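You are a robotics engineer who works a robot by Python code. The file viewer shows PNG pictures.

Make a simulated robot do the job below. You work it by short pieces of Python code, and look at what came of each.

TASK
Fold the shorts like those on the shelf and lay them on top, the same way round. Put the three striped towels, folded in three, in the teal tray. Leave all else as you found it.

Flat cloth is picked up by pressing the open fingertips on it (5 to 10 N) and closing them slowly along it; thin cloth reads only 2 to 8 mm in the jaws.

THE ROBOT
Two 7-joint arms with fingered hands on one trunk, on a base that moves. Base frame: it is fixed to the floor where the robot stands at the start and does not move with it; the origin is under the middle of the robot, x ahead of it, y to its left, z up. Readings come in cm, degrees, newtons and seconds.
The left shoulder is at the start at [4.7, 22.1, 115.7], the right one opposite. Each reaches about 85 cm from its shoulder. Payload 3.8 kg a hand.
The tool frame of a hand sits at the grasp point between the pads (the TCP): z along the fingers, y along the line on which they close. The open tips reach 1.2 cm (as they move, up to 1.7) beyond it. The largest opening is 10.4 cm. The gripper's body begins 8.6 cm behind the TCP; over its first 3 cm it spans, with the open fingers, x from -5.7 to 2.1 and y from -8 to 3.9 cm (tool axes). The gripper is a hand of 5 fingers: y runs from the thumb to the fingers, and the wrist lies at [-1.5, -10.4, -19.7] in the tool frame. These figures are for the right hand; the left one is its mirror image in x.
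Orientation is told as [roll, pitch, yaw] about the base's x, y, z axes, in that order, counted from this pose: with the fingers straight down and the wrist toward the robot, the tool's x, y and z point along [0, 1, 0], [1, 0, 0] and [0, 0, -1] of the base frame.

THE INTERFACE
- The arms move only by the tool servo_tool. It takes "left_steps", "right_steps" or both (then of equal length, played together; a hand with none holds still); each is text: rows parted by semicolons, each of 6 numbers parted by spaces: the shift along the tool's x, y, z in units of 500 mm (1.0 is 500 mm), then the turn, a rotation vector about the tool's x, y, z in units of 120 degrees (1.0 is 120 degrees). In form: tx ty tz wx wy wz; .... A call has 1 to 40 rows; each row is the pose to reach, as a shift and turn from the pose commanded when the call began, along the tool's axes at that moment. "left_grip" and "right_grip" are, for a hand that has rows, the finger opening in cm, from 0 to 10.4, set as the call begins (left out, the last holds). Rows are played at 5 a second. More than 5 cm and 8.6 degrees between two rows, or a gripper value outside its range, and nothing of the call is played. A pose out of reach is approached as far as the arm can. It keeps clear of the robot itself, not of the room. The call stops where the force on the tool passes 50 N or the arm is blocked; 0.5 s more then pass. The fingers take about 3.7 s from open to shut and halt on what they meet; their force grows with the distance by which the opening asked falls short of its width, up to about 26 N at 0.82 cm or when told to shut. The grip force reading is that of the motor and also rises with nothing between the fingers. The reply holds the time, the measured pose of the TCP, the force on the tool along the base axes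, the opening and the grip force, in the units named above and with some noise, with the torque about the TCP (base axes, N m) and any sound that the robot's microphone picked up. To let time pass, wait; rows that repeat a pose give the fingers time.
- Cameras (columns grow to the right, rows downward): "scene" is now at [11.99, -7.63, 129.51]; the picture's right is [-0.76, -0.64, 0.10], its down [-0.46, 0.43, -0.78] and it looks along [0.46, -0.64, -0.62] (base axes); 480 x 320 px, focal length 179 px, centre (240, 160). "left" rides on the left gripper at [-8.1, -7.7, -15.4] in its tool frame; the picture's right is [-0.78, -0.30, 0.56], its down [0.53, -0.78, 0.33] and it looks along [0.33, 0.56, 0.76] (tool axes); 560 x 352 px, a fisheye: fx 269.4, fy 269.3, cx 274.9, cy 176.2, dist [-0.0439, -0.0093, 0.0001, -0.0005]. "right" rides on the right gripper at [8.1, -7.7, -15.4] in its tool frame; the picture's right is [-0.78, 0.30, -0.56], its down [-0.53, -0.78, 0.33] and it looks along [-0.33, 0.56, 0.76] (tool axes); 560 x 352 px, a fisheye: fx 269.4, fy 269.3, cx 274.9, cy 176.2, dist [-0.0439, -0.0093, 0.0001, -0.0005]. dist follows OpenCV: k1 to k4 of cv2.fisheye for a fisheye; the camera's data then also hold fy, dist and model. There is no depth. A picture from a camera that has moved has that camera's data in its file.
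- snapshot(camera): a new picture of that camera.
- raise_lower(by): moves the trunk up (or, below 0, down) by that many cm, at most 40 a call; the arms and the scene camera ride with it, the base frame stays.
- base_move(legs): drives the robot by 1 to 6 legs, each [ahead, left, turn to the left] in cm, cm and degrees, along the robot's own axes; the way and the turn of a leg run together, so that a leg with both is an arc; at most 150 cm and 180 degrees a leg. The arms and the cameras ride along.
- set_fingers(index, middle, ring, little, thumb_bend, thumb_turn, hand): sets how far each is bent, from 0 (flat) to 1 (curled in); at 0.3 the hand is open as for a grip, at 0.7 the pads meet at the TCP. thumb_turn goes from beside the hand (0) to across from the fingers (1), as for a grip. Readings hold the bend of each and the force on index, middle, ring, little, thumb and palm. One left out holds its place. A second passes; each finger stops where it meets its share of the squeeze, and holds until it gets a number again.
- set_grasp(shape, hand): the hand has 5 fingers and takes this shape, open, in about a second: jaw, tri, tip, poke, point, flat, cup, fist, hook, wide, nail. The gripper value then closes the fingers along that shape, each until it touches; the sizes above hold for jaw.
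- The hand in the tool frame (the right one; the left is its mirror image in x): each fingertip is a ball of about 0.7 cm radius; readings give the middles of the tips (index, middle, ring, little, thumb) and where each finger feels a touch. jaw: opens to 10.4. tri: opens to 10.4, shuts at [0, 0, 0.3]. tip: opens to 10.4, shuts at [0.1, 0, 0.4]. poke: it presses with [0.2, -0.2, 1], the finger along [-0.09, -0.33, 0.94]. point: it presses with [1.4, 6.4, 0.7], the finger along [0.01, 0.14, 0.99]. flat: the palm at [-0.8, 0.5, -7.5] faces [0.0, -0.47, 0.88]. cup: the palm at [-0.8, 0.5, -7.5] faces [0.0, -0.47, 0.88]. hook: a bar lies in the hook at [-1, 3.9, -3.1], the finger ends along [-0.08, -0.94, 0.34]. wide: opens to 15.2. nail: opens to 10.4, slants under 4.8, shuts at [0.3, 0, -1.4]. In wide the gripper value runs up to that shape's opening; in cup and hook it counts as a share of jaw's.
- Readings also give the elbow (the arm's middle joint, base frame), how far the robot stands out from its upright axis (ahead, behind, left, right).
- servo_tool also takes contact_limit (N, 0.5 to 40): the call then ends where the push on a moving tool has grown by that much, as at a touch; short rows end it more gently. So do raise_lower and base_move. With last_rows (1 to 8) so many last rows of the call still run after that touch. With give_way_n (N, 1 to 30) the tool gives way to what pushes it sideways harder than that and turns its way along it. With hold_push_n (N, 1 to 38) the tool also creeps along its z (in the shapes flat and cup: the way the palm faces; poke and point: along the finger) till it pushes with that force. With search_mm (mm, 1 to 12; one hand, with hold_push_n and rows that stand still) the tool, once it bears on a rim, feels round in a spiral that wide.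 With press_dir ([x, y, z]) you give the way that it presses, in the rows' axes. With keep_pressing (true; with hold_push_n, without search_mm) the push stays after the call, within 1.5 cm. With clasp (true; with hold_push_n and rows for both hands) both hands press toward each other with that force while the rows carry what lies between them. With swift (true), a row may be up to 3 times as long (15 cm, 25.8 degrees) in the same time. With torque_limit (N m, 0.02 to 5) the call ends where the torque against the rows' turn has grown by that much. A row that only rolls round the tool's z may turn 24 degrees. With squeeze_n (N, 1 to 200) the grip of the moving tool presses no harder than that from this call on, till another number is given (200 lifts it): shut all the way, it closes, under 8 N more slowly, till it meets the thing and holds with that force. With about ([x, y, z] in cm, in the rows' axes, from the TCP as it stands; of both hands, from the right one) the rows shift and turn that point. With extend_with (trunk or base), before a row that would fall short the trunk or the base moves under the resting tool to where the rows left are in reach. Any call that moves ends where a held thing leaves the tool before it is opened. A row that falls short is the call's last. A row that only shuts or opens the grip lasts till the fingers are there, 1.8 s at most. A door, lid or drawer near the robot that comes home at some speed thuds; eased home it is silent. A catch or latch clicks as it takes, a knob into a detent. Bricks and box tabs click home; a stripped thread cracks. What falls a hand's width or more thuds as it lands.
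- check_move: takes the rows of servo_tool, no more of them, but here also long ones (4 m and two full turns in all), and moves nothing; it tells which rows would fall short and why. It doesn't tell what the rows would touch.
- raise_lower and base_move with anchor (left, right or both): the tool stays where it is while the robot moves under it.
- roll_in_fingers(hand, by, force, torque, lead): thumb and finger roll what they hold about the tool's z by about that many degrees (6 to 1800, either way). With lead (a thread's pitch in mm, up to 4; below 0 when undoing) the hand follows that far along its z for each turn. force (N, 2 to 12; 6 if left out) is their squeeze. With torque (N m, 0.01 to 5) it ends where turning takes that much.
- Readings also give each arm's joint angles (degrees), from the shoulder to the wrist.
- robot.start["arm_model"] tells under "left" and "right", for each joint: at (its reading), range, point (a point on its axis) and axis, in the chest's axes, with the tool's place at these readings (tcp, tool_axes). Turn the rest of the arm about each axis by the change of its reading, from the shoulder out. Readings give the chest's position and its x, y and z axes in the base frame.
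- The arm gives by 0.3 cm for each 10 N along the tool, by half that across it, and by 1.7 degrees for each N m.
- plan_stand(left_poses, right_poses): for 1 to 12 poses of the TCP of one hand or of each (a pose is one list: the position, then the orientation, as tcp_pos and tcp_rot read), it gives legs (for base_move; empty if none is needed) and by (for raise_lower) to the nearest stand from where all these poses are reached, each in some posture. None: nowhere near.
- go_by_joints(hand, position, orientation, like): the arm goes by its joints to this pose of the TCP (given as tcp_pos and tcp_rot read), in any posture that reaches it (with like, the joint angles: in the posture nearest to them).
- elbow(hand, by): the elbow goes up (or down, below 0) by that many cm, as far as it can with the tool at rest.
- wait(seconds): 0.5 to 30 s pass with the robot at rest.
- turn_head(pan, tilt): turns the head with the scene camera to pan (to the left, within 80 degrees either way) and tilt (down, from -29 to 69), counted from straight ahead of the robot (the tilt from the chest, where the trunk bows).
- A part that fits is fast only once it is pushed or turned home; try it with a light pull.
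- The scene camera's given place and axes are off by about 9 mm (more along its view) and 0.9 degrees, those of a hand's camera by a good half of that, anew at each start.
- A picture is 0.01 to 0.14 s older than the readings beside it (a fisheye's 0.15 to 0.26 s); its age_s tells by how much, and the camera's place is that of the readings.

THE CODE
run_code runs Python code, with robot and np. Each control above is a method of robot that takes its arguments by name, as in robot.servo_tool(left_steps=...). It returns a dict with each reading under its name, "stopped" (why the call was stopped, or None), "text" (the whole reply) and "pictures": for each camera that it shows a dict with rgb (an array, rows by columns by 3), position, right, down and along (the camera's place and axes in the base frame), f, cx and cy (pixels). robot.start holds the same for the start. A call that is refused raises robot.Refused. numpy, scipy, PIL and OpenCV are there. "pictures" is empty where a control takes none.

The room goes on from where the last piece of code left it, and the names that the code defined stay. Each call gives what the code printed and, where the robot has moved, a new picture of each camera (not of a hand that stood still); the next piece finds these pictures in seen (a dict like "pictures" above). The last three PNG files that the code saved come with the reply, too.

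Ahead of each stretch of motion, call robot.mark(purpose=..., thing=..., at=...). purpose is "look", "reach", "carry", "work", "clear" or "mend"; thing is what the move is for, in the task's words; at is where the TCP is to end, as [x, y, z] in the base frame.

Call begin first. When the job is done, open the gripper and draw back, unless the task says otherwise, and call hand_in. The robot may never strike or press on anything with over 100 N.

Request:
begin()

```text
The code runs in /workdir/runs/start0.
clock: 0.0
left_tcp_pos: [53.41, -10.61, 101.86]
left_tcp_rot: [0.0, 0.2, 0.1]
left_ft_force: [0.0, 0.0, 0.0]
left_wrist_torque: [0.0, 0.0, 0.0]
left_opening: 10.37
left_grip_force: 0.1
left_shape: jaw
left_bend: [0.3, 0.3, 0.3, 0.3, 0.3, 0.97]
left_finger forces: [0.0, 0.1, 0.0, 0.0, 0.0, 0.1]
left_fingertips: [[-0.59, 5.84, 0.26], [1.05, 5.9, 0.5], [2.83, 6.0, 0.01], [4.33, 5.71, -1.93], [-0.03, -5.86, 0.22]]
left_joint angles: [102.5, 6.3, -85.8, 85.1, -121.6, 87.8, -101.7]
left_elbow: [34.0, 22.38, 118.49]
right_tcp_pos: [32.13, -39.12, 98.52]
right_tcp_rot: [0.1, -0.5, 0.3]
right_ft_force: [0.0, 0.0, 0.0]
right_wrist_torque: [0.0, 0.0, 0.0]
right_opening: 10.37
right_grip_force: 0.0
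right_shape: jaw
right_bend: [0.3, 0.3, 0.3, 0.3, 0.3, 0.97]
right_finger forces: [0.0, 0.1, 0.0, 0.0, 0.1, 0.0]
right_fingertips: [[0.56, 5.81, 0.38], [-1.07, 5.92, 0.29], [-2.79, 5.88, -0.04], [-4.31, 5.77, -1.93], [-0.04, -5.94, 0.22]]
right_joint angles: [-14.1, 37.2, 53.6, 143.7, 63.0, -100.2, 6.3]
right_elbow: [-1.61, -41.7, 94.8]
trunk travel left (down, up): [-23.4, 22.2]
robot x, y, heading: [-0.03, -0.37, -0.3]
stands out: [61.0, 32.0, 29.0, 48.0]
chest position: [0.81, -0.0, 116.22]
chest axes: [[0.9915, 0.0, -0.1301], [0.0, 1.0, 0.0001], [0.1301, -0.0001, 0.9915]]
head pan, tilt: [-50.1, 33.8]
at 0 s; pictures: scene, right, left
```

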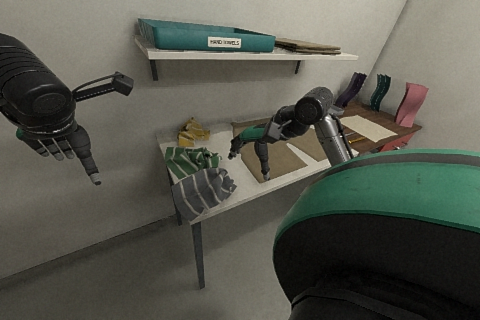

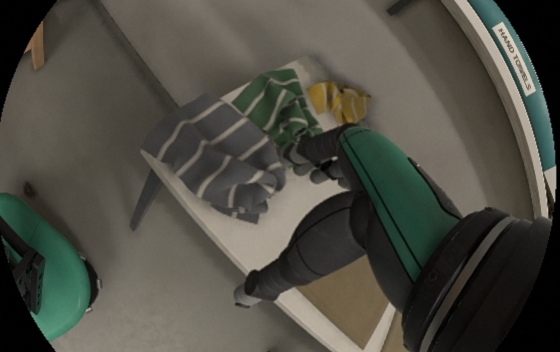

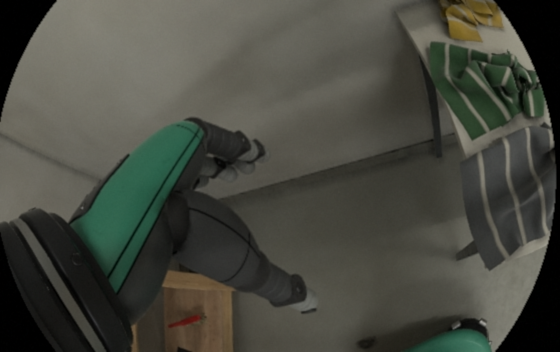

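```python
import os, json
from PIL import Image
print(os.getcwd(), os.listdir('.'))
s=robot.start
for k,v in s.items():
    if k not in('pictures','text'): print(k, v)
for k,p in s['pictures'].items():
    print(k,{a:b for a,b in p.items() if a!='rgb'})
im=Image.fromarray(s['pictures']['scene']['rgb']); im.resize((1440,960),Image.LANCZOS).save('scene0.png')
print([m for m in dir(robot) if not m.startswith('_')])
```

```text
/workdir/runs/start0 ['now.json', '.link', '.new', '.mark', '.shown', 'printed.txt', 'pics']
stopped None
clock 0.0
left_tcp_pos [53.41, -10.61, 101.86]
left_tcp_rot [0.0, 0.2, 0.1]
left_ft_force [0.0, 0.0, 0.0]
left_wrist_torque [0.0, 0.0, 0.0]
left_opening 10.37
left_grip_force 0.1
left_shape jaw
left_bend [0.3, 0.3, 0.3, 0.3, 0.3, 0.97]
left_finger forces [0.0, 0.1, 0.0, 0.0, 0.0, 0.1]
left_fingertips [[-0.59, 5.84, 0.26], [1.05, 5.9, 0.5], [2.83, 6.0, 0.01], [4.33, 5.71, -1.93], [-0.03, -5.86, 0.22]]
left_joint angles [102.5, 6.3, -85.8, 85.1, -121.6, 87.8, -101.7]
left_elbow [34.0, 22.38, 118.49]
right_tcp_pos [32.13, -39.12, 98.52]
right_tcp_rot [0.1, -0.5, 0.3]
right_ft_force [0.0, 0.0, 0.0]
right_wrist_torque [0.0, 0.0, 0.0]
right_opening 10.37
right_grip_force 0.0
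right_shape jaw
right_bend [0.3, 0.3, 0.3, 0.3, 0.3, 0.97]
right_finger forces [0.0, 0.1, 0.0, 0.0, 0.1, 0.0]
right_fingertips [[0.56, 5.81, 0.38], [-1.07, 5.92, 0.29], [-2.79, 5.88, -0.04], [-4.31, 5.77, -1.93], [-0.04, -5.94, 0.22]]
right_joint angles [-14.1, 37.2, 53.6, 143.7, 63.0, -100.2, 6.3]
right_elbow [-1.61, -41.7, 94.8]
trunk travel left (down, up) [-23.4, 22.2]
robot x, y, heading [-0.03, -0.37, -0.3]
stands out [61.0, 32.0, 29.0, 48.0]
chest position [0.81, -0.0, 116.22]
chest axes [[0.9915, 0.0, -0.1301], [0.0, 1.0, 0.0001], [0.1301, -0.0001, 0.9915]]
head pan, tilt [-50.1, 33.8]
arm_model {'left': {'at': [102.48, 6.31, -85.81, 85.06, -121.57, 87.75, -101.69], 'range': [[-66.0, 170.0], [-23.0, 147.0], [-147.0, 147.0], [2.0, 144.0], [-164.0, 164.0], [-115.0, 115.0], [-172.0, 172.0]], 'point': [[3.97, 15.22, 0.02], [3.97, 22.12, 0.02], [12.48, 23.09, 1.9], [32.58, 22.4, 6.58], [37.25, 12.71, 8.38], [41.14, -9.1, 10.91], [44.98, -9.09, 6.97]], 'axis': [[0.0, -1.0, 0.0001], [-0.2162, 0.0001, 0.9763], [-0.9704, -0.1099, -0.2149], [0.2235, -0.0728, -0.972], [-0.1744, 0.9781, -0.1134], [0.7001, 0.2041, 0.6843], [-0.6988, -0.0016, 0.7153]], 'slides': [False, False, False, False, False, False, False], 'tcp': [54.02, -10.57, -7.33], 'tool_axes': [[-0.0022, 1.0, 0.0001], [0.9918, 0.0021, 0.1276], [0.1276, 0.0003, -0.9918]]}, 'right': {'at': [-14.1, 37.25, 53.6, 143.74, 63.02, -100.2, 6.26], 'range': [[-66.0, 170.0], [-23.0, 147.0], [-147.0, 147.0], [2.0, 144.0], [-164.0, 164.0], [-115.0, 115.0], [-172.0, 172.0]], 'point': [[3.97, -15.19, 0.03], [3.97, -22.1, 0.03], [2.28, -27.4, -6.74], [0.37, -41.67, -21.55], [7.63, -43.11, -13.55], [20.28, -40.68, 4.66], [24.16, -40.65, 0.77]], 'axis': [[0.0, -1.0, 0.0001], [-0.9699, 0.0, 0.2434], [-0.1938, -0.6053, -0.772], [-0.6932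, -0.4723, 0.5443], [0.5668, 0.1091, 0.8166], [0.0821, -0.9937, 0.0758], [0.7064, 0.0044, -0.7078]], 'slides': [False, False, False, False, False, False, False], 'tcp': [33.34, -39.09, -13.43], 'tool_axes': [[-0.005, 1.0, 0.0012], [0.9904, 0.0048, 0.1382], [0.1382, 0.0019, -0.9904]]}}
scene {'position': array([ 11.99,  -7.63, 129.51]), 'right': array([-0.7604, -0.6417,  0.0997]), 'down': array([-0.4621,  0.4268, -0.7774]), 'along': array([ 0.4563, -0.6372, -0.6211]), 'f': 179.0, 'cx': 240.0, 'cy': 160.0, 'age_s': 0.127}
right {'position': array([ 24.25, -31.09, 113.94]), 'right': array([ 0.2944, -0.7771,  0.5563]), 'down': array([-0.7714, -0.5369, -0.3416]), 'along': array([ 0.5641, -0.3285, -0.7575]), 'f': 269.4, 'cx': 274.9, 'cy': 176.2, 'fy': 269.3, 'dist': array([-0.0439, -0.0093,  0.0001, -0.0005]), 'model': 'fisheye', 'age_s': 0.185}
left {'position': array([ 45.72, -18.85, 117.16]), 'right': array([-0.2958, -0.7752, -0.5582]), 'down': array([-0.7783,  0.5343, -0.3297]), 'along': array([ 0.5539,  0.3369, -0.7613]), 'f': 269.4, 'cx': 274.9, 'cy': 176.2, 'fy': 269.3, 'dist': array([-0.0439, -0.0093,  0.0001, -0.0005]), 'model': 'fisheye', 'age_s': 0.222}
['Refused', 'start']
at 0 s; pictures: scene0.png
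```

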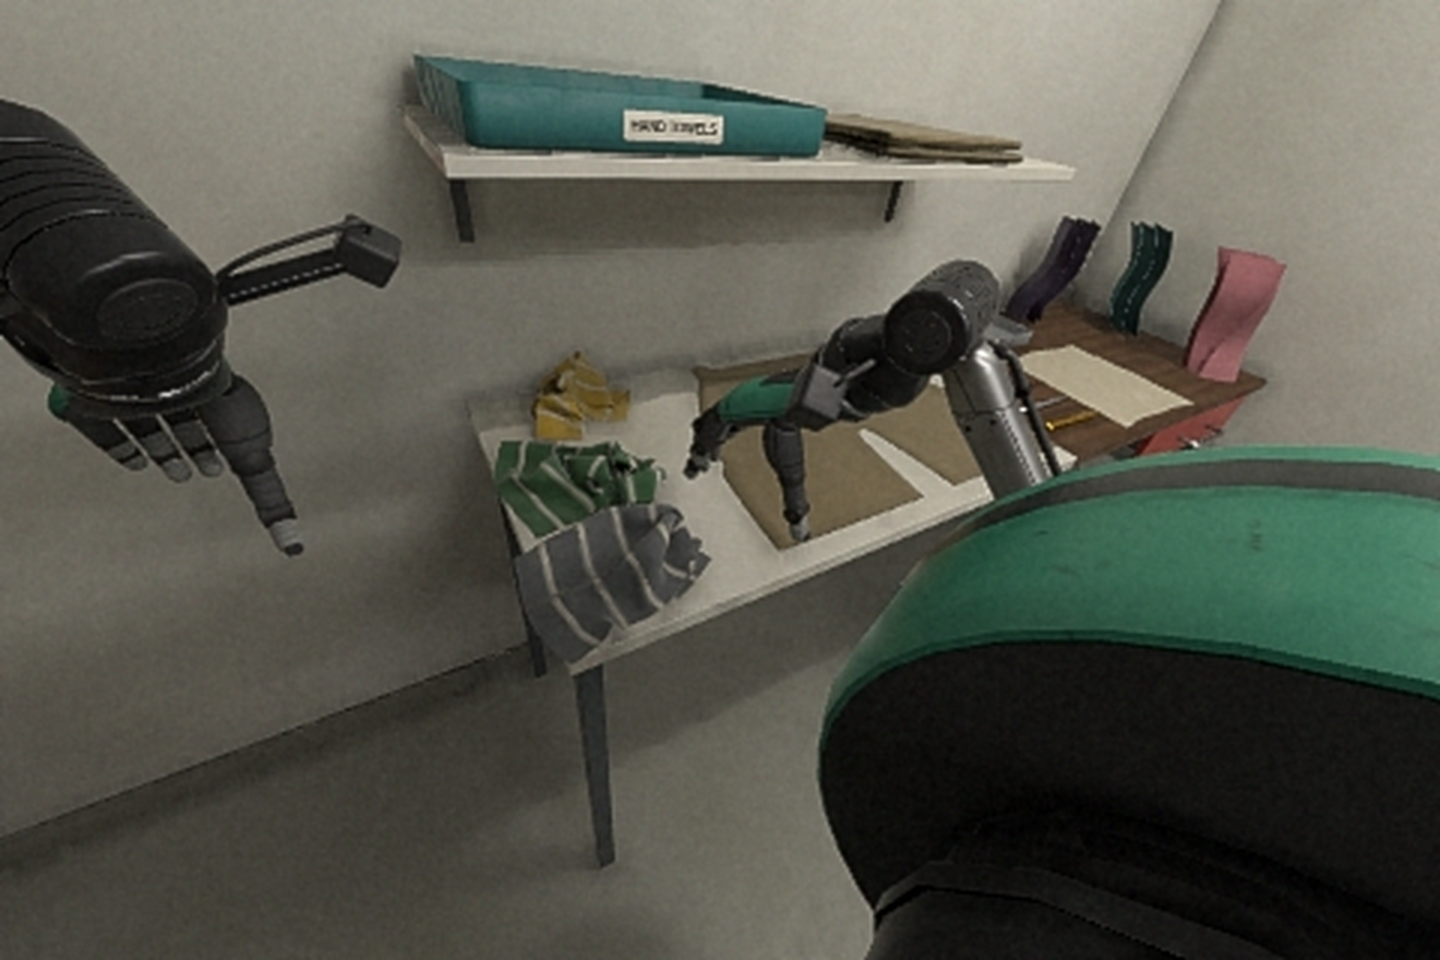

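```python
import cv2, time
from scipy.spatial.transform import Rotation as Rot
np.set_printoptions(precision=2,suppress=True,linewidth=150)
lib='''
import numpy as np, cv2
from PIL import Image, ImageDraw
from scipy.spatial.transform import Rotation as Rot
def Rcam(p): return np.array([p['right'],p['down'],p['along']],float).T
def ray(p,u,v):
    if p.get('model')=='fisheye':
        x=(u-p['cx'])/p['f']; y=(v-p['cy'])/p['fy']; td=np.hypot(x,y); k=p['dist']; t=td
        for i in range(20):
            f=t*(1+k[0]*t**2+k[1]*t**4+k[2]*t**6+k[3]*t**8)-td
            d=1+3*k[0]*t**2+5*k[1]*t**4+7*k[2]*t**6+9*k[3]*t**8
            t-=f/d
        s=np.sin(t)/max(td,1e-9); d=np.array([x*s,y*s,np.cos(t)])
    else:
        d=np.array([(u-p['cx'])/p['f'],(v-p['cy'])/p['f'],1.])
    d=Rcam(p)@d
    return np.array(p['position'],float), d/np.linalg.norm(d)
def proj(p,X):
    X=np.asarray(X,float); c=(X-np.array(p['position']))@Rcam(p)
    x,y,z=c[...,0],c[...,1],c[...,2]
    if p.get('model')=='fisheye':
        r=np.hypot(x,y)+1e-9; t=np.arctan2(r,z); k=p['dist']
        td=t*(1+k[0]*t**2+k[1]*t**4+k[2]*t**6+k[3]*t**8)
        u=p['cx']+p['f']*td*x/r; v=p['cy']+p['fy']*td*y/r
        bad=t>1.35
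    else:
        zz=np.maximum(z,1e-6); u=p['cx']+p['f']*x/zz; v=p['cy']+p['f']*y/zz; bad=z<=0
    u=np.where(bad,-1e4,u); v=np.where(bad,-1e4,v)
    return np.stack([u,v],-1)
def onz(p,u,v,z):
    o,d=ray(p,u,v); return o+d*(z-o[2])/d[2]
def tri(*obs):
    A=np.zeros((3,3)); b=np.zeros(3); rs=[]
    for p,u,v in obs:
        o,d=ray(p,u,v); M=np.eye(3)-np.outer(d,d); A+=M; b+=M@o; rs.append((o,M))
    X=np.linalg.solve(A,b)
    return X,[round(float(np.linalg.norm(M@(X-o))),2) for o,M in rs]
def crop(p,box,name,s=4,grid=20,pts=None):
    im=Image.fromarray(p['rgb']).crop(box); im=im.resize((im.width*s,im.height*s),Image.BICUBIC); d=ImageDraw.Draw(im)
    if grid:
        for u in range((box[0]//grid+1)*grid,box[2],grid):
            x=(u-box[0]+.5)*s; d.line([(x,0),(x,8)],fill=(255,255,0)); d.text((x+2,8),str(u),fill=(255,255,0))
            for v in range((box[1]//grid+1)*grid,box[3],grid):
                y=(v-box[1]+.5)*s; d.ellipse([x-1,y-1,x+1,y+1],fill=(255,0,255))
        for v in range((box[1]//grid+1)*grid,box[3],grid):
            y=(v-box[1]+.5)*s; d.line([(0,y),(8,y)],fill=(255,255,0)); d.text((10,y-5),str(v),fill=(255,255,0))
    if pts is not None:
        for X in pts:
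            u,v=proj(p,X); x=(u-box[0]+.5)*s; y=(v-box[1]+.5)*s; d.ellipse([x-4,y-4,x+4,y+4],outline=(255,0,0))
    im.save(name)
'''
open('lib.py','w').write(lib); exec(lib)
P0=robot.start['pictures']
crop(P0['scene'],(130,0,430,300),'a.png',4)
crop(P0['right'],(100,20,440,352),'b.png',3)
crop(P0['left'],(360,0,560,300),'c.png',3)
```

```text
at 0 s; pictures: a.png, b.png, c.png
```

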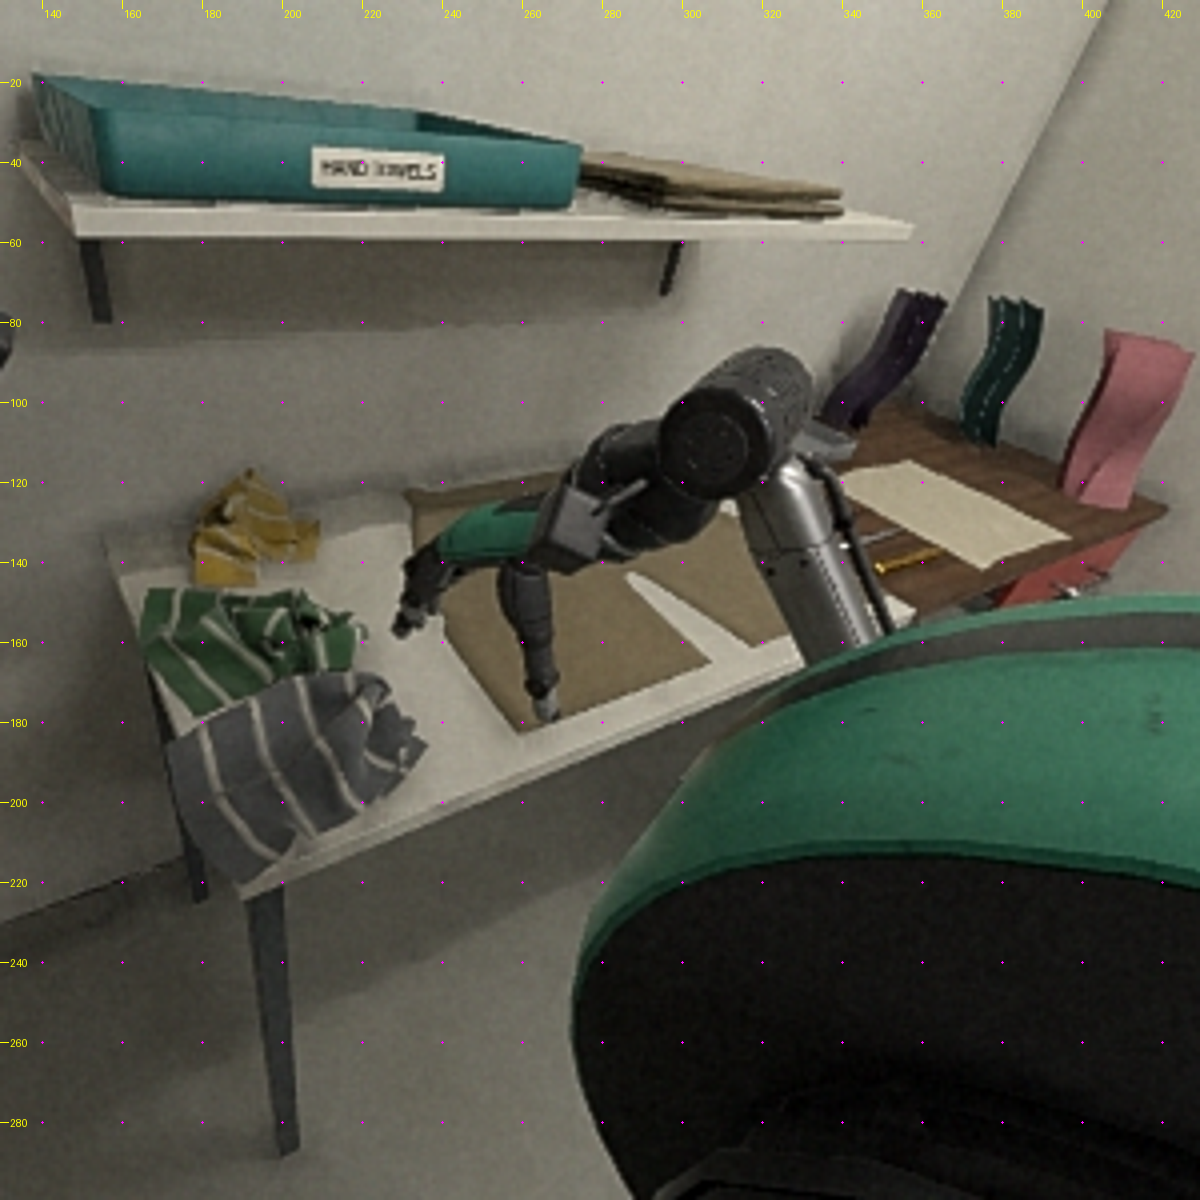

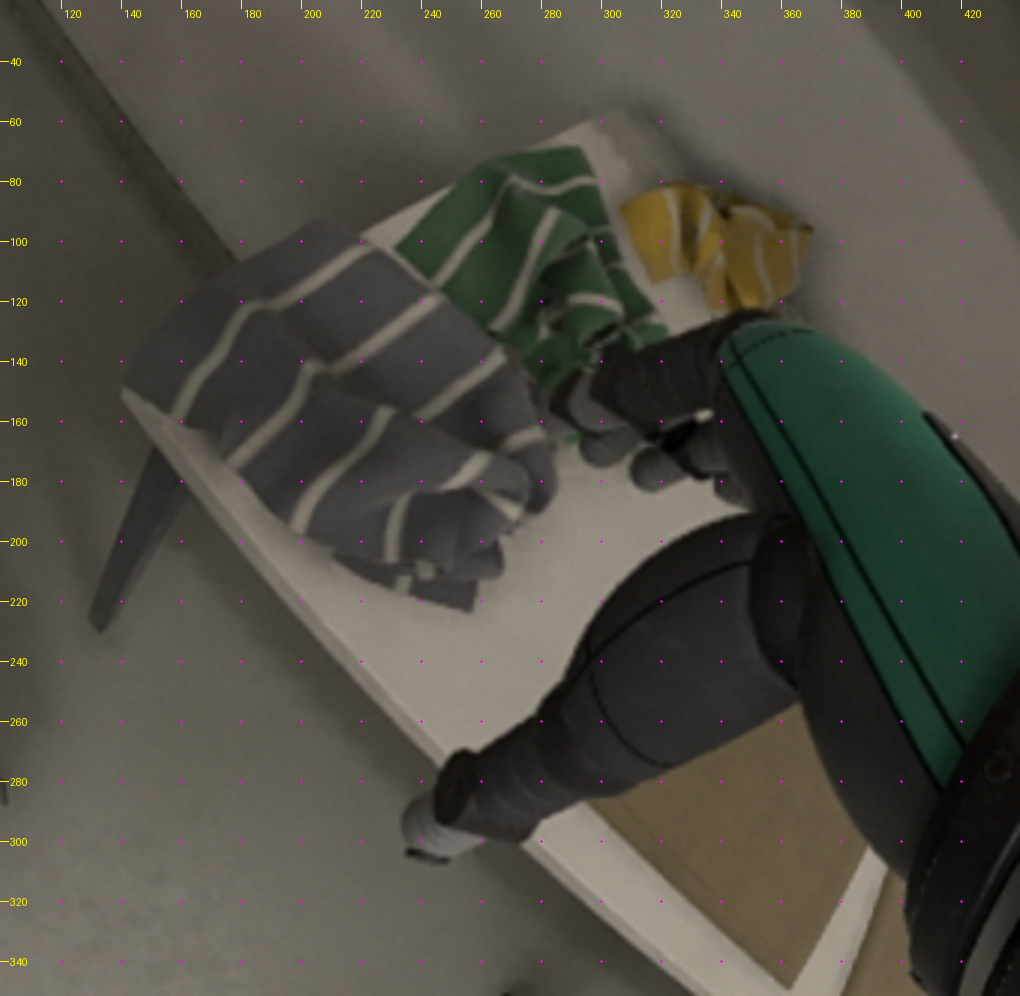

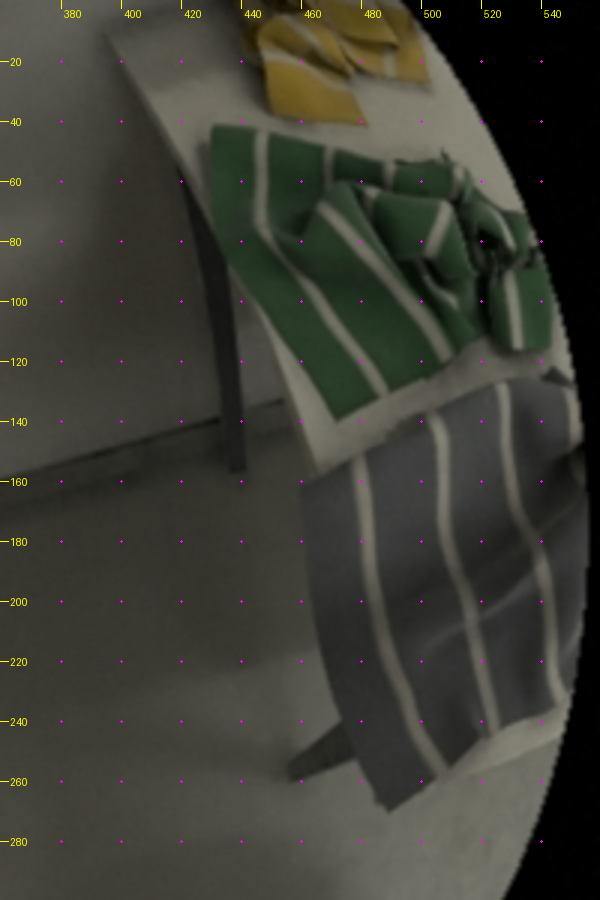

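```python
S,Rr,L=P0['scene'],P0['right'],P0['left']
print('front-left corner',tri((S,189,221),(Rr,140,150)))
print('back-left',tri((S,155,133),(Rr,308,56),(L,394,11)))
print('green corner',tri((S,178,178),(Rr,231,102),(L,471,139)))
print('green corner2',tri((S,166,146.5),(Rr,293,68),(L,430,41)))
print('yellow',tri((S,193,145),(Rr,318,114),(L,482,41)))
print('gray',tri((S,236,185),(Rr,257,223)))
print('hem',tri((S,307,165),(Rr,363,349)))
print('leg foot',tri((S,200,288),(Rr,132,230),(L,457,258)), onz(S,200,288,0))
for z in (74,76,78):
  print(z,[onz(S,*q,z) for q in [(189,221),(155,133),(358,151),(260,182),(231,122),(307,165),(317,161),(286,142)]])
print('wall', onz(S,0,279,0), onz(S,175,215,0))
```

```text
front-left corner (array([ 41.46, -25.29,  77.23]), [0.01, 0.01])
back-left (array([ 91.62, -43.23,  79.39]), [0.56, 0.98, 0.44])
green corner (array([ 58.35, -33.37,  79.17]), [0.21, 0.33, 0.53])
green corner2 (array([ 75.97, -40.01,  81.92]), [0.45, 0.3, 0.75])
yellow (array([ 70.97, -50.56,  80.07]), [0.08, 0.41, 0.45])
gray (array([ 40.18, -45.94,  79.75]), [0.37, 0.37])
hem (array([ 27.22, -89.44,  71.53]), [0.63, 0.63])
leg foot (array([ 45.01, -29.29,  -3.86]), [0.69, 0.34, 0.96]) [ 43.93 -28.     0.  ]
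74 [array([ 43.28, -26.38,  74.  ]), array([101.33, -47.6 ,  74.  ]), array([   9.65, -123.93,   74.  ]), array([ 36.74, -59.28,  74.  ]), array([ 83.34, -91.37,  74.  ]), array([ 26.55, -86.97,  74.  ]), array([ 24.06, -94.42,  74.  ]), array([ 44.97, -98.31,  74.  ])]
76 [array([ 42.15, -25.71,  76.  ]), array([ 98.11, -46.16,  76.  ]), array([   9.74, -119.74,   76.  ]), array([ 35.85, -57.42,  76.  ]), array([ 80.77, -88.35,  76.  ]), array([ 26.02, -84.11,  76.  ]), array([ 23.62, -91.3 ,  76.  ]), array([ 43.78, -95.04,  76.  ])]
78 [array([ 41.03, -25.03,  78.  ]), array([ 94.89, -44.72,  78.  ]), array([   9.82, -115.55,   78.  ]), array([ 34.96, -55.56,  78.  ]), array([ 78.2 , -85.33,  78.  ]), array([ 25.5 , -81.26,  78.  ]), array([ 23.19, -88.17,  78.  ]), array([ 42.59, -91.77,  78.  ])]
wall [131.01  44.     0.  ] [ 97.32 -47.09   0.  ]
at 0 s; pictures: none, as the robot has not moved
```

```python
TH=np.radians(-19.0)
def Rz(a): return np.array([[np.cos(a),-np.sin(a),0],[np.sin(a),np.cos(a),0],[0,0,1]])
RT=Rz(TH)
toT=lambda X: np.asarray(X,float)@RT
toB=lambda X: np.asarray(X,float)@RT.T
def onX(p,u,v,x):
    o,d=ray(p,u,v); o=toT(o); d=toT(d); return o+d*(x-o[0])/d[0]
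for q in [(189,221),(155,133),(358,151),(260,182),(231,122),(307,165),(317,161),(286,142)]: print(q,toT(onz(S,*q,78)))
print('wall',toT(onz(S,0,279,0)),toT(onz(S,175,215,0)))
print('shelf back-left',onX(S,134,36,104))
for x in (70,74,78): print(x,onX(S,148,51,x),onX(S,357,55.5,x),onX(S,154,27,x+1),onX(S,275,36,x+1))
crop(P0['right'],(380,0,560,300),'b.png',3)
crop(P0['right'],(0,0,300,352),'c.png',3)
```

```text
(189, 221) [ 46.94 -10.31  78.  ]
(155, 133) [104.28 -11.39  78.  ]
(358, 151) [  46.91 -106.06   78.  ]
(260, 182) [ 51.14 -41.15  78.  ]
(231, 122) [101.72 -55.23  78.  ]
(307, 165) [ 50.56 -68.53  78.  ]
(317, 161) [ 50.63 -75.82  78.  ]
(286, 142) [ 70.15 -72.9   78.  ]
wall [109.55  84.26   0.  ] [107.35 -12.84   0.  ]
shelf back-left [104.   -11.61 119.98]
70 [ 70.   -10.89 120.58] [  70.   -104.87  120.57] [ 71.   -13.4  125.53] [ 71.   -51.85 125.67]
74 [ 74.   -11.43 119.94] [  74.   -112.1   119.94] [ 75.   -14.11 125.25] [ 75.   -55.24 125.4 ]
78 [ 78.   -11.97 119.31] [  78.   -119.34  119.3 ] [ 79.   -14.81 124.97] [ 79.   -58.64 125.13]
at 0 s; pictures: b.png, c.png
```

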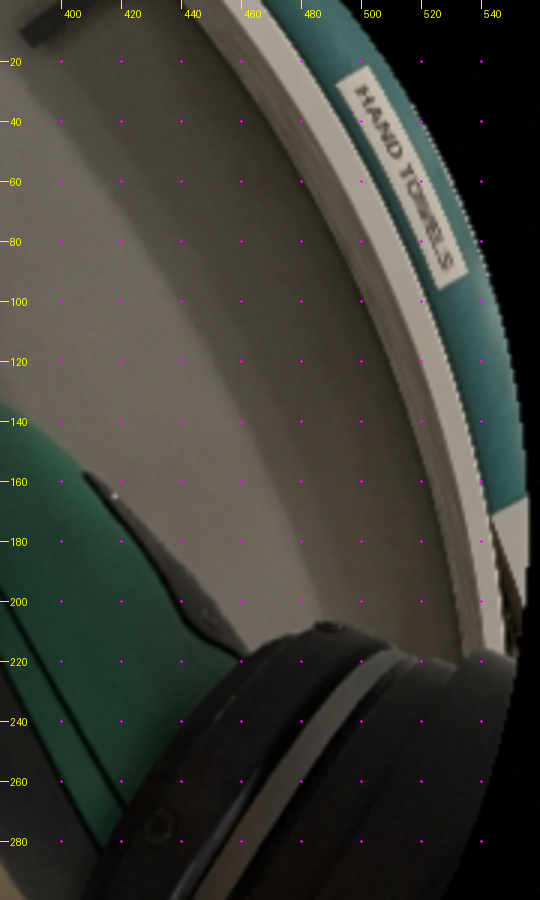

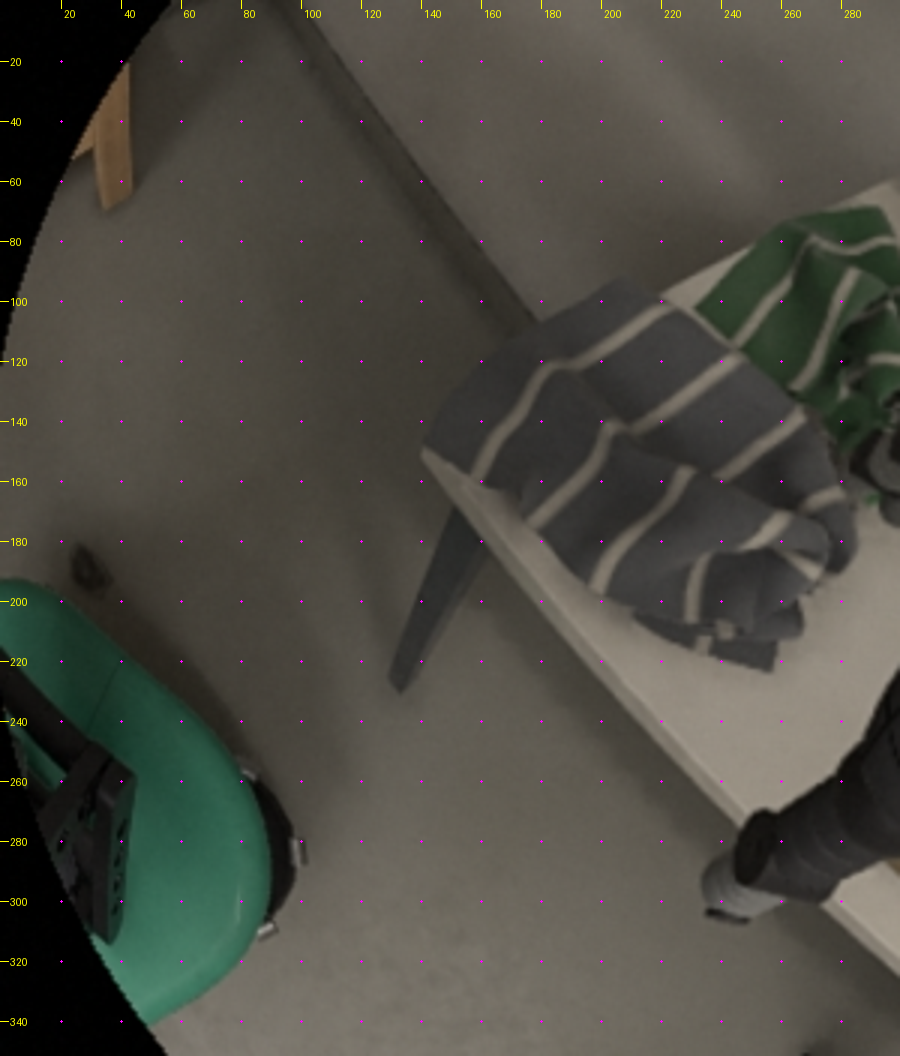

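```python
for a,b in [((207,36),(502,21)),((240,37.5),(535,90)),((240,47),(526,96)),((207,46),(491,28))]:
    X,e=tri((S,*a),(Rr,*b)); print(toT(X),e)
X,e=tri((Rr,29,189),(L,366,343)); print('spot',X,toT(X),e)
print('spot2',toT(onz(Rr,270,351,0)))
print('base',[onz(Rr,*q,20) for q in [(10,193),(89,280),(50,339)]])
print('hands',toT(s['left_tcp_pos']),toT(s['right_tcp_pos']))
```

```text
[ 73.69 -27.96 123.97] [0.35, 0.35]
[ 74.82 -39.85 124.06] [0.47, 0.47]
[ 73.74 -39.48 121.52] [0.49, 0.49]
[ 73.97 -28.04 121.39] [0.36, 0.36]
spot [30.22 18.28  8.18] [22.62 27.12  8.18] [0.39, 0.39]
spot2 [ 54.54 -99.08   0.  ]
base [array([22.6 , 20.13, 20.  ]), array([ 17.04, -23.59,  20.  ]), array([-13.01, -17.4 ,  20.  ])]
hands [ 53.95   7.36 101.86] [ 43.12 -26.53  98.52]
at 0 s; pictures: none, as the robot has not moved
```

```python
lib2='''
R0=np.array([[0,1,0],[1,0,0],[0,0,-1.]]).T
def rpy2R(rpy): return Rot.from_euler('xyz',rpy,degrees=True).as_matrix()@R0
def R2rpy(R): return Rot.from_matrix(R@R0.T).as_euler('xyz',degrees=True)
ST={}
LOG=[]
def upd(r):
    for k,v in r.items():
        if k not in ('pictures','text'): ST[k]=v
    ST['text']=r.get('text'); LOG.append({k:v for k,v in r.items() if k!='pictures'})
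    if r.get('pictures'): ST['pics']=r['pictures']
    return r
def pose(h):  # table frame
    return toT(ST[h+'_tcp_pos']), RT.T@rpy2R(ST[h+'_tcp_rot'])
def ori(yaw=0,pitch=0,roll=0): return rpy2R([roll,pitch,yaw])
def show(hs=('left','right')):
    print('t',ST['clock'],'stopped',ST['stopped'])
    for h in hs:
        p,R=pose(h)
        print(h,p,R2rpy(R),'F',toT(ST[h+'_ft_force']),'open',ST[h+'_opening'],'gf',ST[h+'_grip_force'],'ff',ST[h+'_finger forces'],'elb',toT(ST[h+'_elbow']),'q',ST[h+'_joint angles'])
def basepose():
    x,y,a=ST['robot x, y, heading']; p=toT([x,y,0]); return p[0],p[1],a-np.degrees(TH)
def leg_to(X,Y,A=0):
    x,y,a=basepose(); d=np.array([X-x,Y-y,0])@Rz(np.radians(a)); return [float(d[0]),float(d[1]),float(A-a)]
def rows_txt(start,poses):
    p0,Rs=start; out=[]
    for p,R in poses:
        t=Rs.T@(np.asarray(p)-p0)/50.; w=np.degrees(Rot.from_matrix(Rs.T@R).as_rotvec())/120.
        out.append(' '.join('%.5f'%v for v in list(t)+list(w)))
    return '; '.join(out)
def dense(start,wps,smooth=True,m=40):
    P=[np.asarray(start[0],float)]; Rr_=[start[1]]
    for p,R in wps:
        p=np.asarray(p,float); R=Rr_[-1] if R is None else R
        pa,Ra=P[-1],Rr_[-1]; rv=Rot.from_matrix(Ra.T@R).as_rotvec()
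        for i in range(1,m+1):
            P.append(pa+(p-pa)*i/m); Rr_.append(Ra@Rot.from_rotvec(rv*i/m).as_matrix())
    return np.array(P),Rr_
def plan(wl=None,wr=None,step=3.5,astep=7.0,starts=None,n=None,ease=True):
    D={}; starts=starts or {}
    for h,w in (('left',wl),('right',wr)):
        if w is not None:
            s0=starts.get(h) or pose(h); D[h]=(s0,)+dense(s0,w)
    cost=None
    for h,(s0,P,Rs) in D.items():
        c=np.maximum(np.linalg.norm(np.diff(P,axis=0),axis=1)/step, np.array([np.degrees(Rot.from_matrix(Rs[i].T@Rs[i+1]).magnitude()) for i in range(len(Rs)-1)])/astep)
        cost=c if cost is None else np.maximum(cost,c)
    cum=np.concatenate([[0],np.cumsum(cost+1e-6)]); tot=cum[-1]
    N=n or max(1,int(np.ceil(tot+(1 if ease and tot>2 else 0))))
    w=np.ones(N)
    if ease and N>3: w[0]=w[-1]=0.5
    ss=np.cumsum(w)/w.sum()*tot
    out={}
    for h,(s0,P,Rs) in D.items():
        idx=np.interp(ss,cum,np.arange(len(cum))); L=[]
        for t in idx:
            i=min(int(t),len(P)-2); f=t-i
            L.append((P[i]*(1-f)+P[i+1]*f, Rs[i]@Rot.from_rotvec(f*Rot.from_matrix(Rs[i].T@Rs[i+1]).as_rotvec()).as_matrix()))
        out[h]=(s0,L)
    return out
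def chk(pl):
    r=robot.check_move(**{h+'_steps':rows_txt(*v) for h,v in pl.items()}); print(r['text']); return r
def run(pl,lg=None,rg=None,**kw):
    a={h+'_steps':rows_txt(*v) for h,v in pl.items()}
    if lg is not None: a['left_grip']=lg
    if rg is not None: a['right_grip']=rg
    return upd(robot.servo_tool(**a,**kw))
def mark(purpose,thing,at): robot.mark(purpose=purpose,thing=thing,at=[round(float(v),1) for v in toB(at)])
def snap(c):
    r=robot.snapshot(camera=c); return r['pictures'][c]
def camT(p):
    q=dict(p)
    for k in ('position','right','down','along'): q[k]=toT(p[k])
    return q
def ortho(p,z,box,name=None,s=10,grid=5):
    # p in table frame; box=(X0,X1,Y0,Y1); picture: X up, Y to the left
    X0,X1,Y0,Y1=box; W=int((Y1-Y0)*s); H=int((X1-X0)*s)
    yy=Y1-(np.arange(W)+.5)/s; xx=X1-(np.arange(H)+.5)/s
    G=np.stack(list(np.meshgrid(xx,yy,indexing='ij'))+[np.full((H,W),float(z))],-1)
    uv=proj(p,G).astype(np.float32); im=cv2.remap(p['rgb'],uv[...,0],uv[...,1],cv2.INTER_CUBIC)
    if name is None: return im
    im=Image.fromarray(im); d=ImageDraw.Draw(im)
    for x in range(int(np.ceil(X0/grid))*grid,int(X1)+1,grid):
        d.text((2,(X1-x)*s-5),str(x),fill=(255,255,0))
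        for y in range(int(np.ceil(Y0/grid))*grid,int(Y1)+1,grid):
            a,b=(Y1-y)*s,(X1-x)*s; d.ellipse([a-1,b-1,a+1,b+1],fill=(255,0,255))
    for y in range(int(np.ceil(Y0/grid))*grid,int(Y1)+1,grid): d.text(((Y1-y)*s-8,2),str(y),fill=(255,255,0))
    im.save(name)
'''
open('lib2.py','w').write(lib2); exec(lib2)
upd(robot.start); show(); print(basepose(), leg_to(5,-68))
pl=plan(wl=[(toT([36,34,100]),RT.T@ori())]); print(len(pl['left'][1])); r=chk(pl)
print([toT(onz(Rr,u,351,0)) for u in (60,120,180,240,300)])
```

```text
t 0.0 stopped None
left [ 53.95   7.36 101.86] [ 0.   0.2 19.1] F [0. 0. 0.] open 10.37 gf 0.1 ff [0.0, 0.1, 0.0, 0.0, 0.0, 0.1] elb [ 24.86  32.23 118.49] q [102.5, 6.3, -85.8, 85.1, -121.6, 87.8, -101.7]
right [ 43.12 -26.53  98.52] [ 0.1 -0.5 19.3] F [0. 0. 0.] open 10.37 gf 0.0 ff [0.0, 0.1, 0.0, 0.0, 0.1, 0.0] elb [ 12.05 -39.95  94.8 ] q [-14.1, 37.2, 53.6, 143.7, 63.0, -100.2, 6.3]
(np.float64(0.09209465988116848), np.float64(-0.35960891760546193), np.float64(18.7)) [-17.037569688946046, -65.64321183261185, -18.7]
15
left hand would fall short: row 13 (row 13: joint 4 at its end (1 is at the shoulder); short by 2.3 cm and 0.0 degrees; another posture of the arm reaches the last pose; with extend_with the robot looks for a place from which the rows are in reach)
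left fingertips at the last pose, as now bent (base frame): [[41.8, 33.4, 99.8], [41.9, 35.1, 99.7], [42.0, 36.8, 100.1], [41.7, 38.3, 102.0], [30.1, 34.0, 99.9]]
[array([-15.58, -26.74,   0.  ]), array([  8.27, -44.3 ,   0.  ]), array([ 27.41, -62.96,   0.  ]), array([ 45.3 , -85.35,   0.  ]), array([  64.42, -115.49,    0.  ])]
at 0 s; pictures: scene
```

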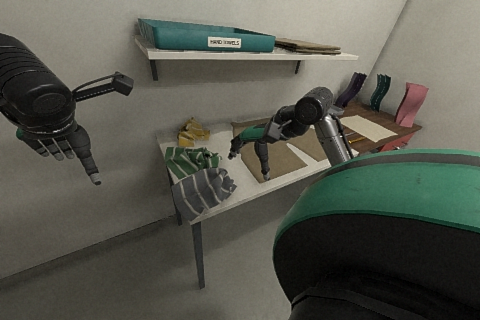

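```python
mark('reach','the shorts',[37,-107,98.5])
r=upd(robot.base_move(legs=[leg_to(4,-68,0)])); print(r['text']); print(basepose())
mark('look','the shorts on the shelf',pose('right')[0])
r=upd(robot.turn_head(pan=0,tilt=30)); show()
```

```text
clock: 6.0
left_tcp_pos: [47.3, -30.89, 101.86]
left_tcp_rot: [0.0, 0.2, -4.5]
left_ft_force: [0.1, 0.3, 0.0]
left_wrist_torque: [-0.04, 0.0, -0.02]
left_opening: 10.37
left_grip_force: 0.1
left_shape: jaw
left_bend: [0.3, 0.3, 0.3, 0.3, 0.3, 0.97]
left_finger forces: [0.0, 0.0, 0.1, 0.0, 0.1, 0.0]
left_fingertips: [[-0.59, 5.84, 0.26], [1.05, 5.9, 0.5], [2.83, 6.0, 0.01], [4.33, 5.71, -1.93], [-0.03, -5.86, 0.22]]
left_joint angles: [102.5, 6.3, -85.8, 85.0, -121.6, 87.7, -101.7]
left_elbow: [30.59, 3.61, 118.5]
right_tcp_pos: [23.78, -57.6, 98.51]
right_tcp_rot: [0.1, -0.5, -4.4]
right_ft_force: [-0.1, 0.0, 0.2]
right_wrist_torque: [0.0, -0.01, 0.0]
right_opening: 10.37
right_grip_force: 0.2
right_shape: jaw
right_bend: [0.3, 0.3, 0.3, 0.3, 0.3, 0.97]
right_finger forces: [0.0, 0.0, 0.0, 0.1, 0.0, 0.1]
right_fingertips: [[0.56, 5.81, 0.38], [-1.07, 5.92, 0.29], [-2.79, 5.88, -0.04], [-4.31, 5.77, -1.93], [-0.04, -5.94, 0.22]]
right_joint angles: [-14.1, 37.3, 53.6, 143.7, 63.0, -100.2, 6.2]
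right_elbow: [-10.1, -57.41, 94.81]
trunk travel left (down, up): [-23.4, 22.2]
robot x, y, heading: [-5.1, -16.11, -4.6]
stands out: [61.0, 36.0, 31.0, 48.0]
chest position: [-4.29, -16.08, 116.21]
chest axes: [[0.9883, -0.0803, -0.13], [0.081, 0.9967, 0.0001], [0.1296, -0.0107, 0.9915]]
head pan, tilt: [-50.1, 33.8]
stops so far: 1
stopped in leg 1: the robot was blocked (the scanner: something stands in the base's way); the commanded pose is now the measured one
(np.float64(0.42275823274827834), np.float64(-16.892701840636494), np.float64(14.4))
t 7.6 stopped None
left [ 54.78 -13.81 101.86] [-0.   0.2 14.5] F [0.09 0.35 0.1 ] open 10.37 gf 0.0 ff [0.0, 0.0, 0.0, 0.1, 0.0, 0.0] elb [ 27.75  13.37 118.5 ] q [102.5, 6.3, -85.8, 85.0, -121.6, 87.7, -101.7]
right [ 41.24 -46.72  98.51] [ 0.1 -0.5 14.6] F [-0.06 -0.13  0.1 ] open 10.37 gf 0.0 ff [0.0, 0.0, 0.0, 0.0, 0.1, 0.0] elb [  9.14 -57.57  94.81] q [-14.1, 37.3, 53.6, 143.7, 63.0, -100.2, 6.2]
at 8 s; pictures: scene, right, left
```

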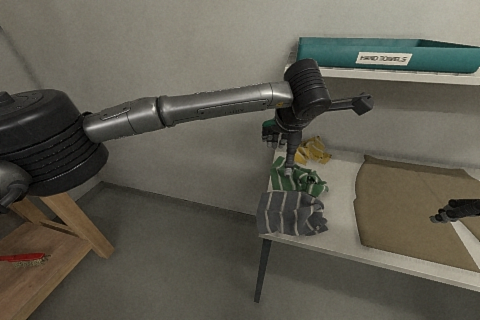

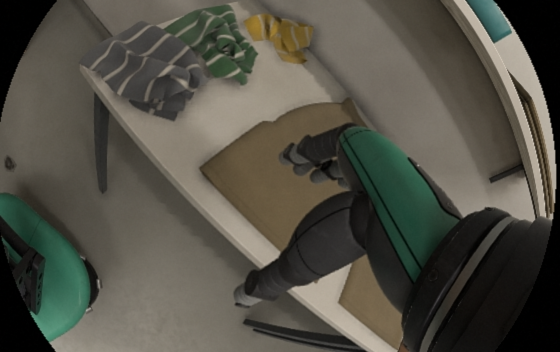

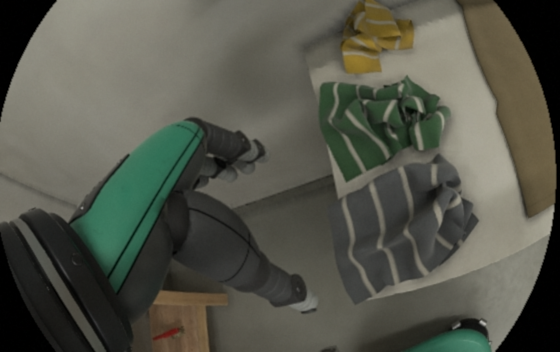

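```python
P1={k:camT(v) for k,v in seen.items()}
mark('look','the floor beside the table',pose('right')[0])
r=upd(robot.turn_head(pan=-80,tilt=45)); 
p=camT(r['pictures']['scene']); print(p['position']); crop(p,(0,0,480,320),'a.png',3,40)
```

```text
Traceback (most recent call last):
  File "code8", line 5, in <module>
    p=camT(r['pictures']['scene']); print(p['position']); crop(p,(0,0,480,320),'a.png',3,40)
           ~~~~~~~~~~~~~^^^^^^^^^
KeyError: 'scene'
at 10 s; pictures: scene
```

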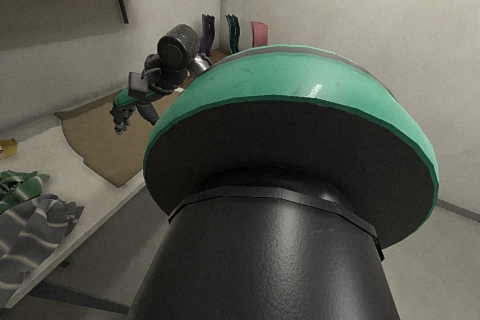

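```python
p,R=pose('right')
pl=plan(wr=[([40,-62,101],ori(-42))],astep=8); r=chk(pl)
if 'short' not in r['text']:
    mark('look','the floor beside the table',[40,-62,101])
    run(pl); show(['right'])
```

```text
every row is in reach
right fingertips at the last pose, as now bent (base frame): [[20.9, -76.4, 100.7], [19.5, -77.3, 100.6], [18.0, -78.1, 101.0], [16.6, -78.7, 102.9], [14.7, -66.5, 100.8]]
t 11.8 stopped None
right [ 40.01 -62.01 101.04] [  0.   -0.1 -41.9] F [-0.09 -0.03 -0.2 ] open 10.37 gf 0.1 ff [0.0, 0.0, 0.0, 0.0, 0.0, 0.0] elb [  5.73 -61.79 100.61] q [-30.9, 45.5, 71.4, 136.6, 46.7, -105.7, 44.9]
at 12 s; pictures: scene, right
```

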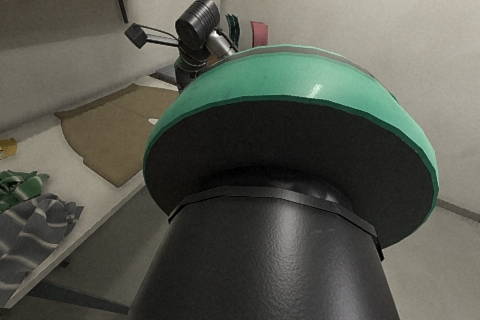

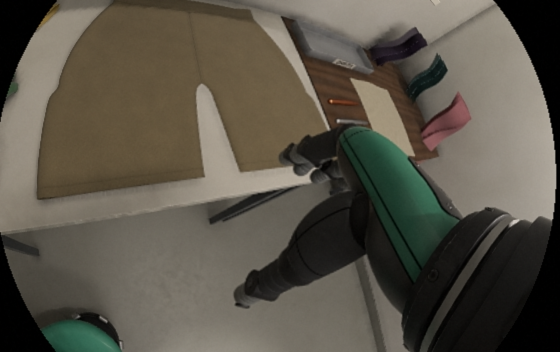

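```python
P2={k:camT(v) for k,v in seen.items()}
ortho(P2['right'],0,(-100,110,-200,40),'a.png',s=4,grid=20)
ortho(P2['scene'],0,(-150,110,-200,40),'b.png',s=4,grid=20)
ortho(P2['right'],78,(40,110,-115,-30),'c.png',s=10,grid=5)
```

```text
at 12 s; pictures: a.png, b.png, c.png
```

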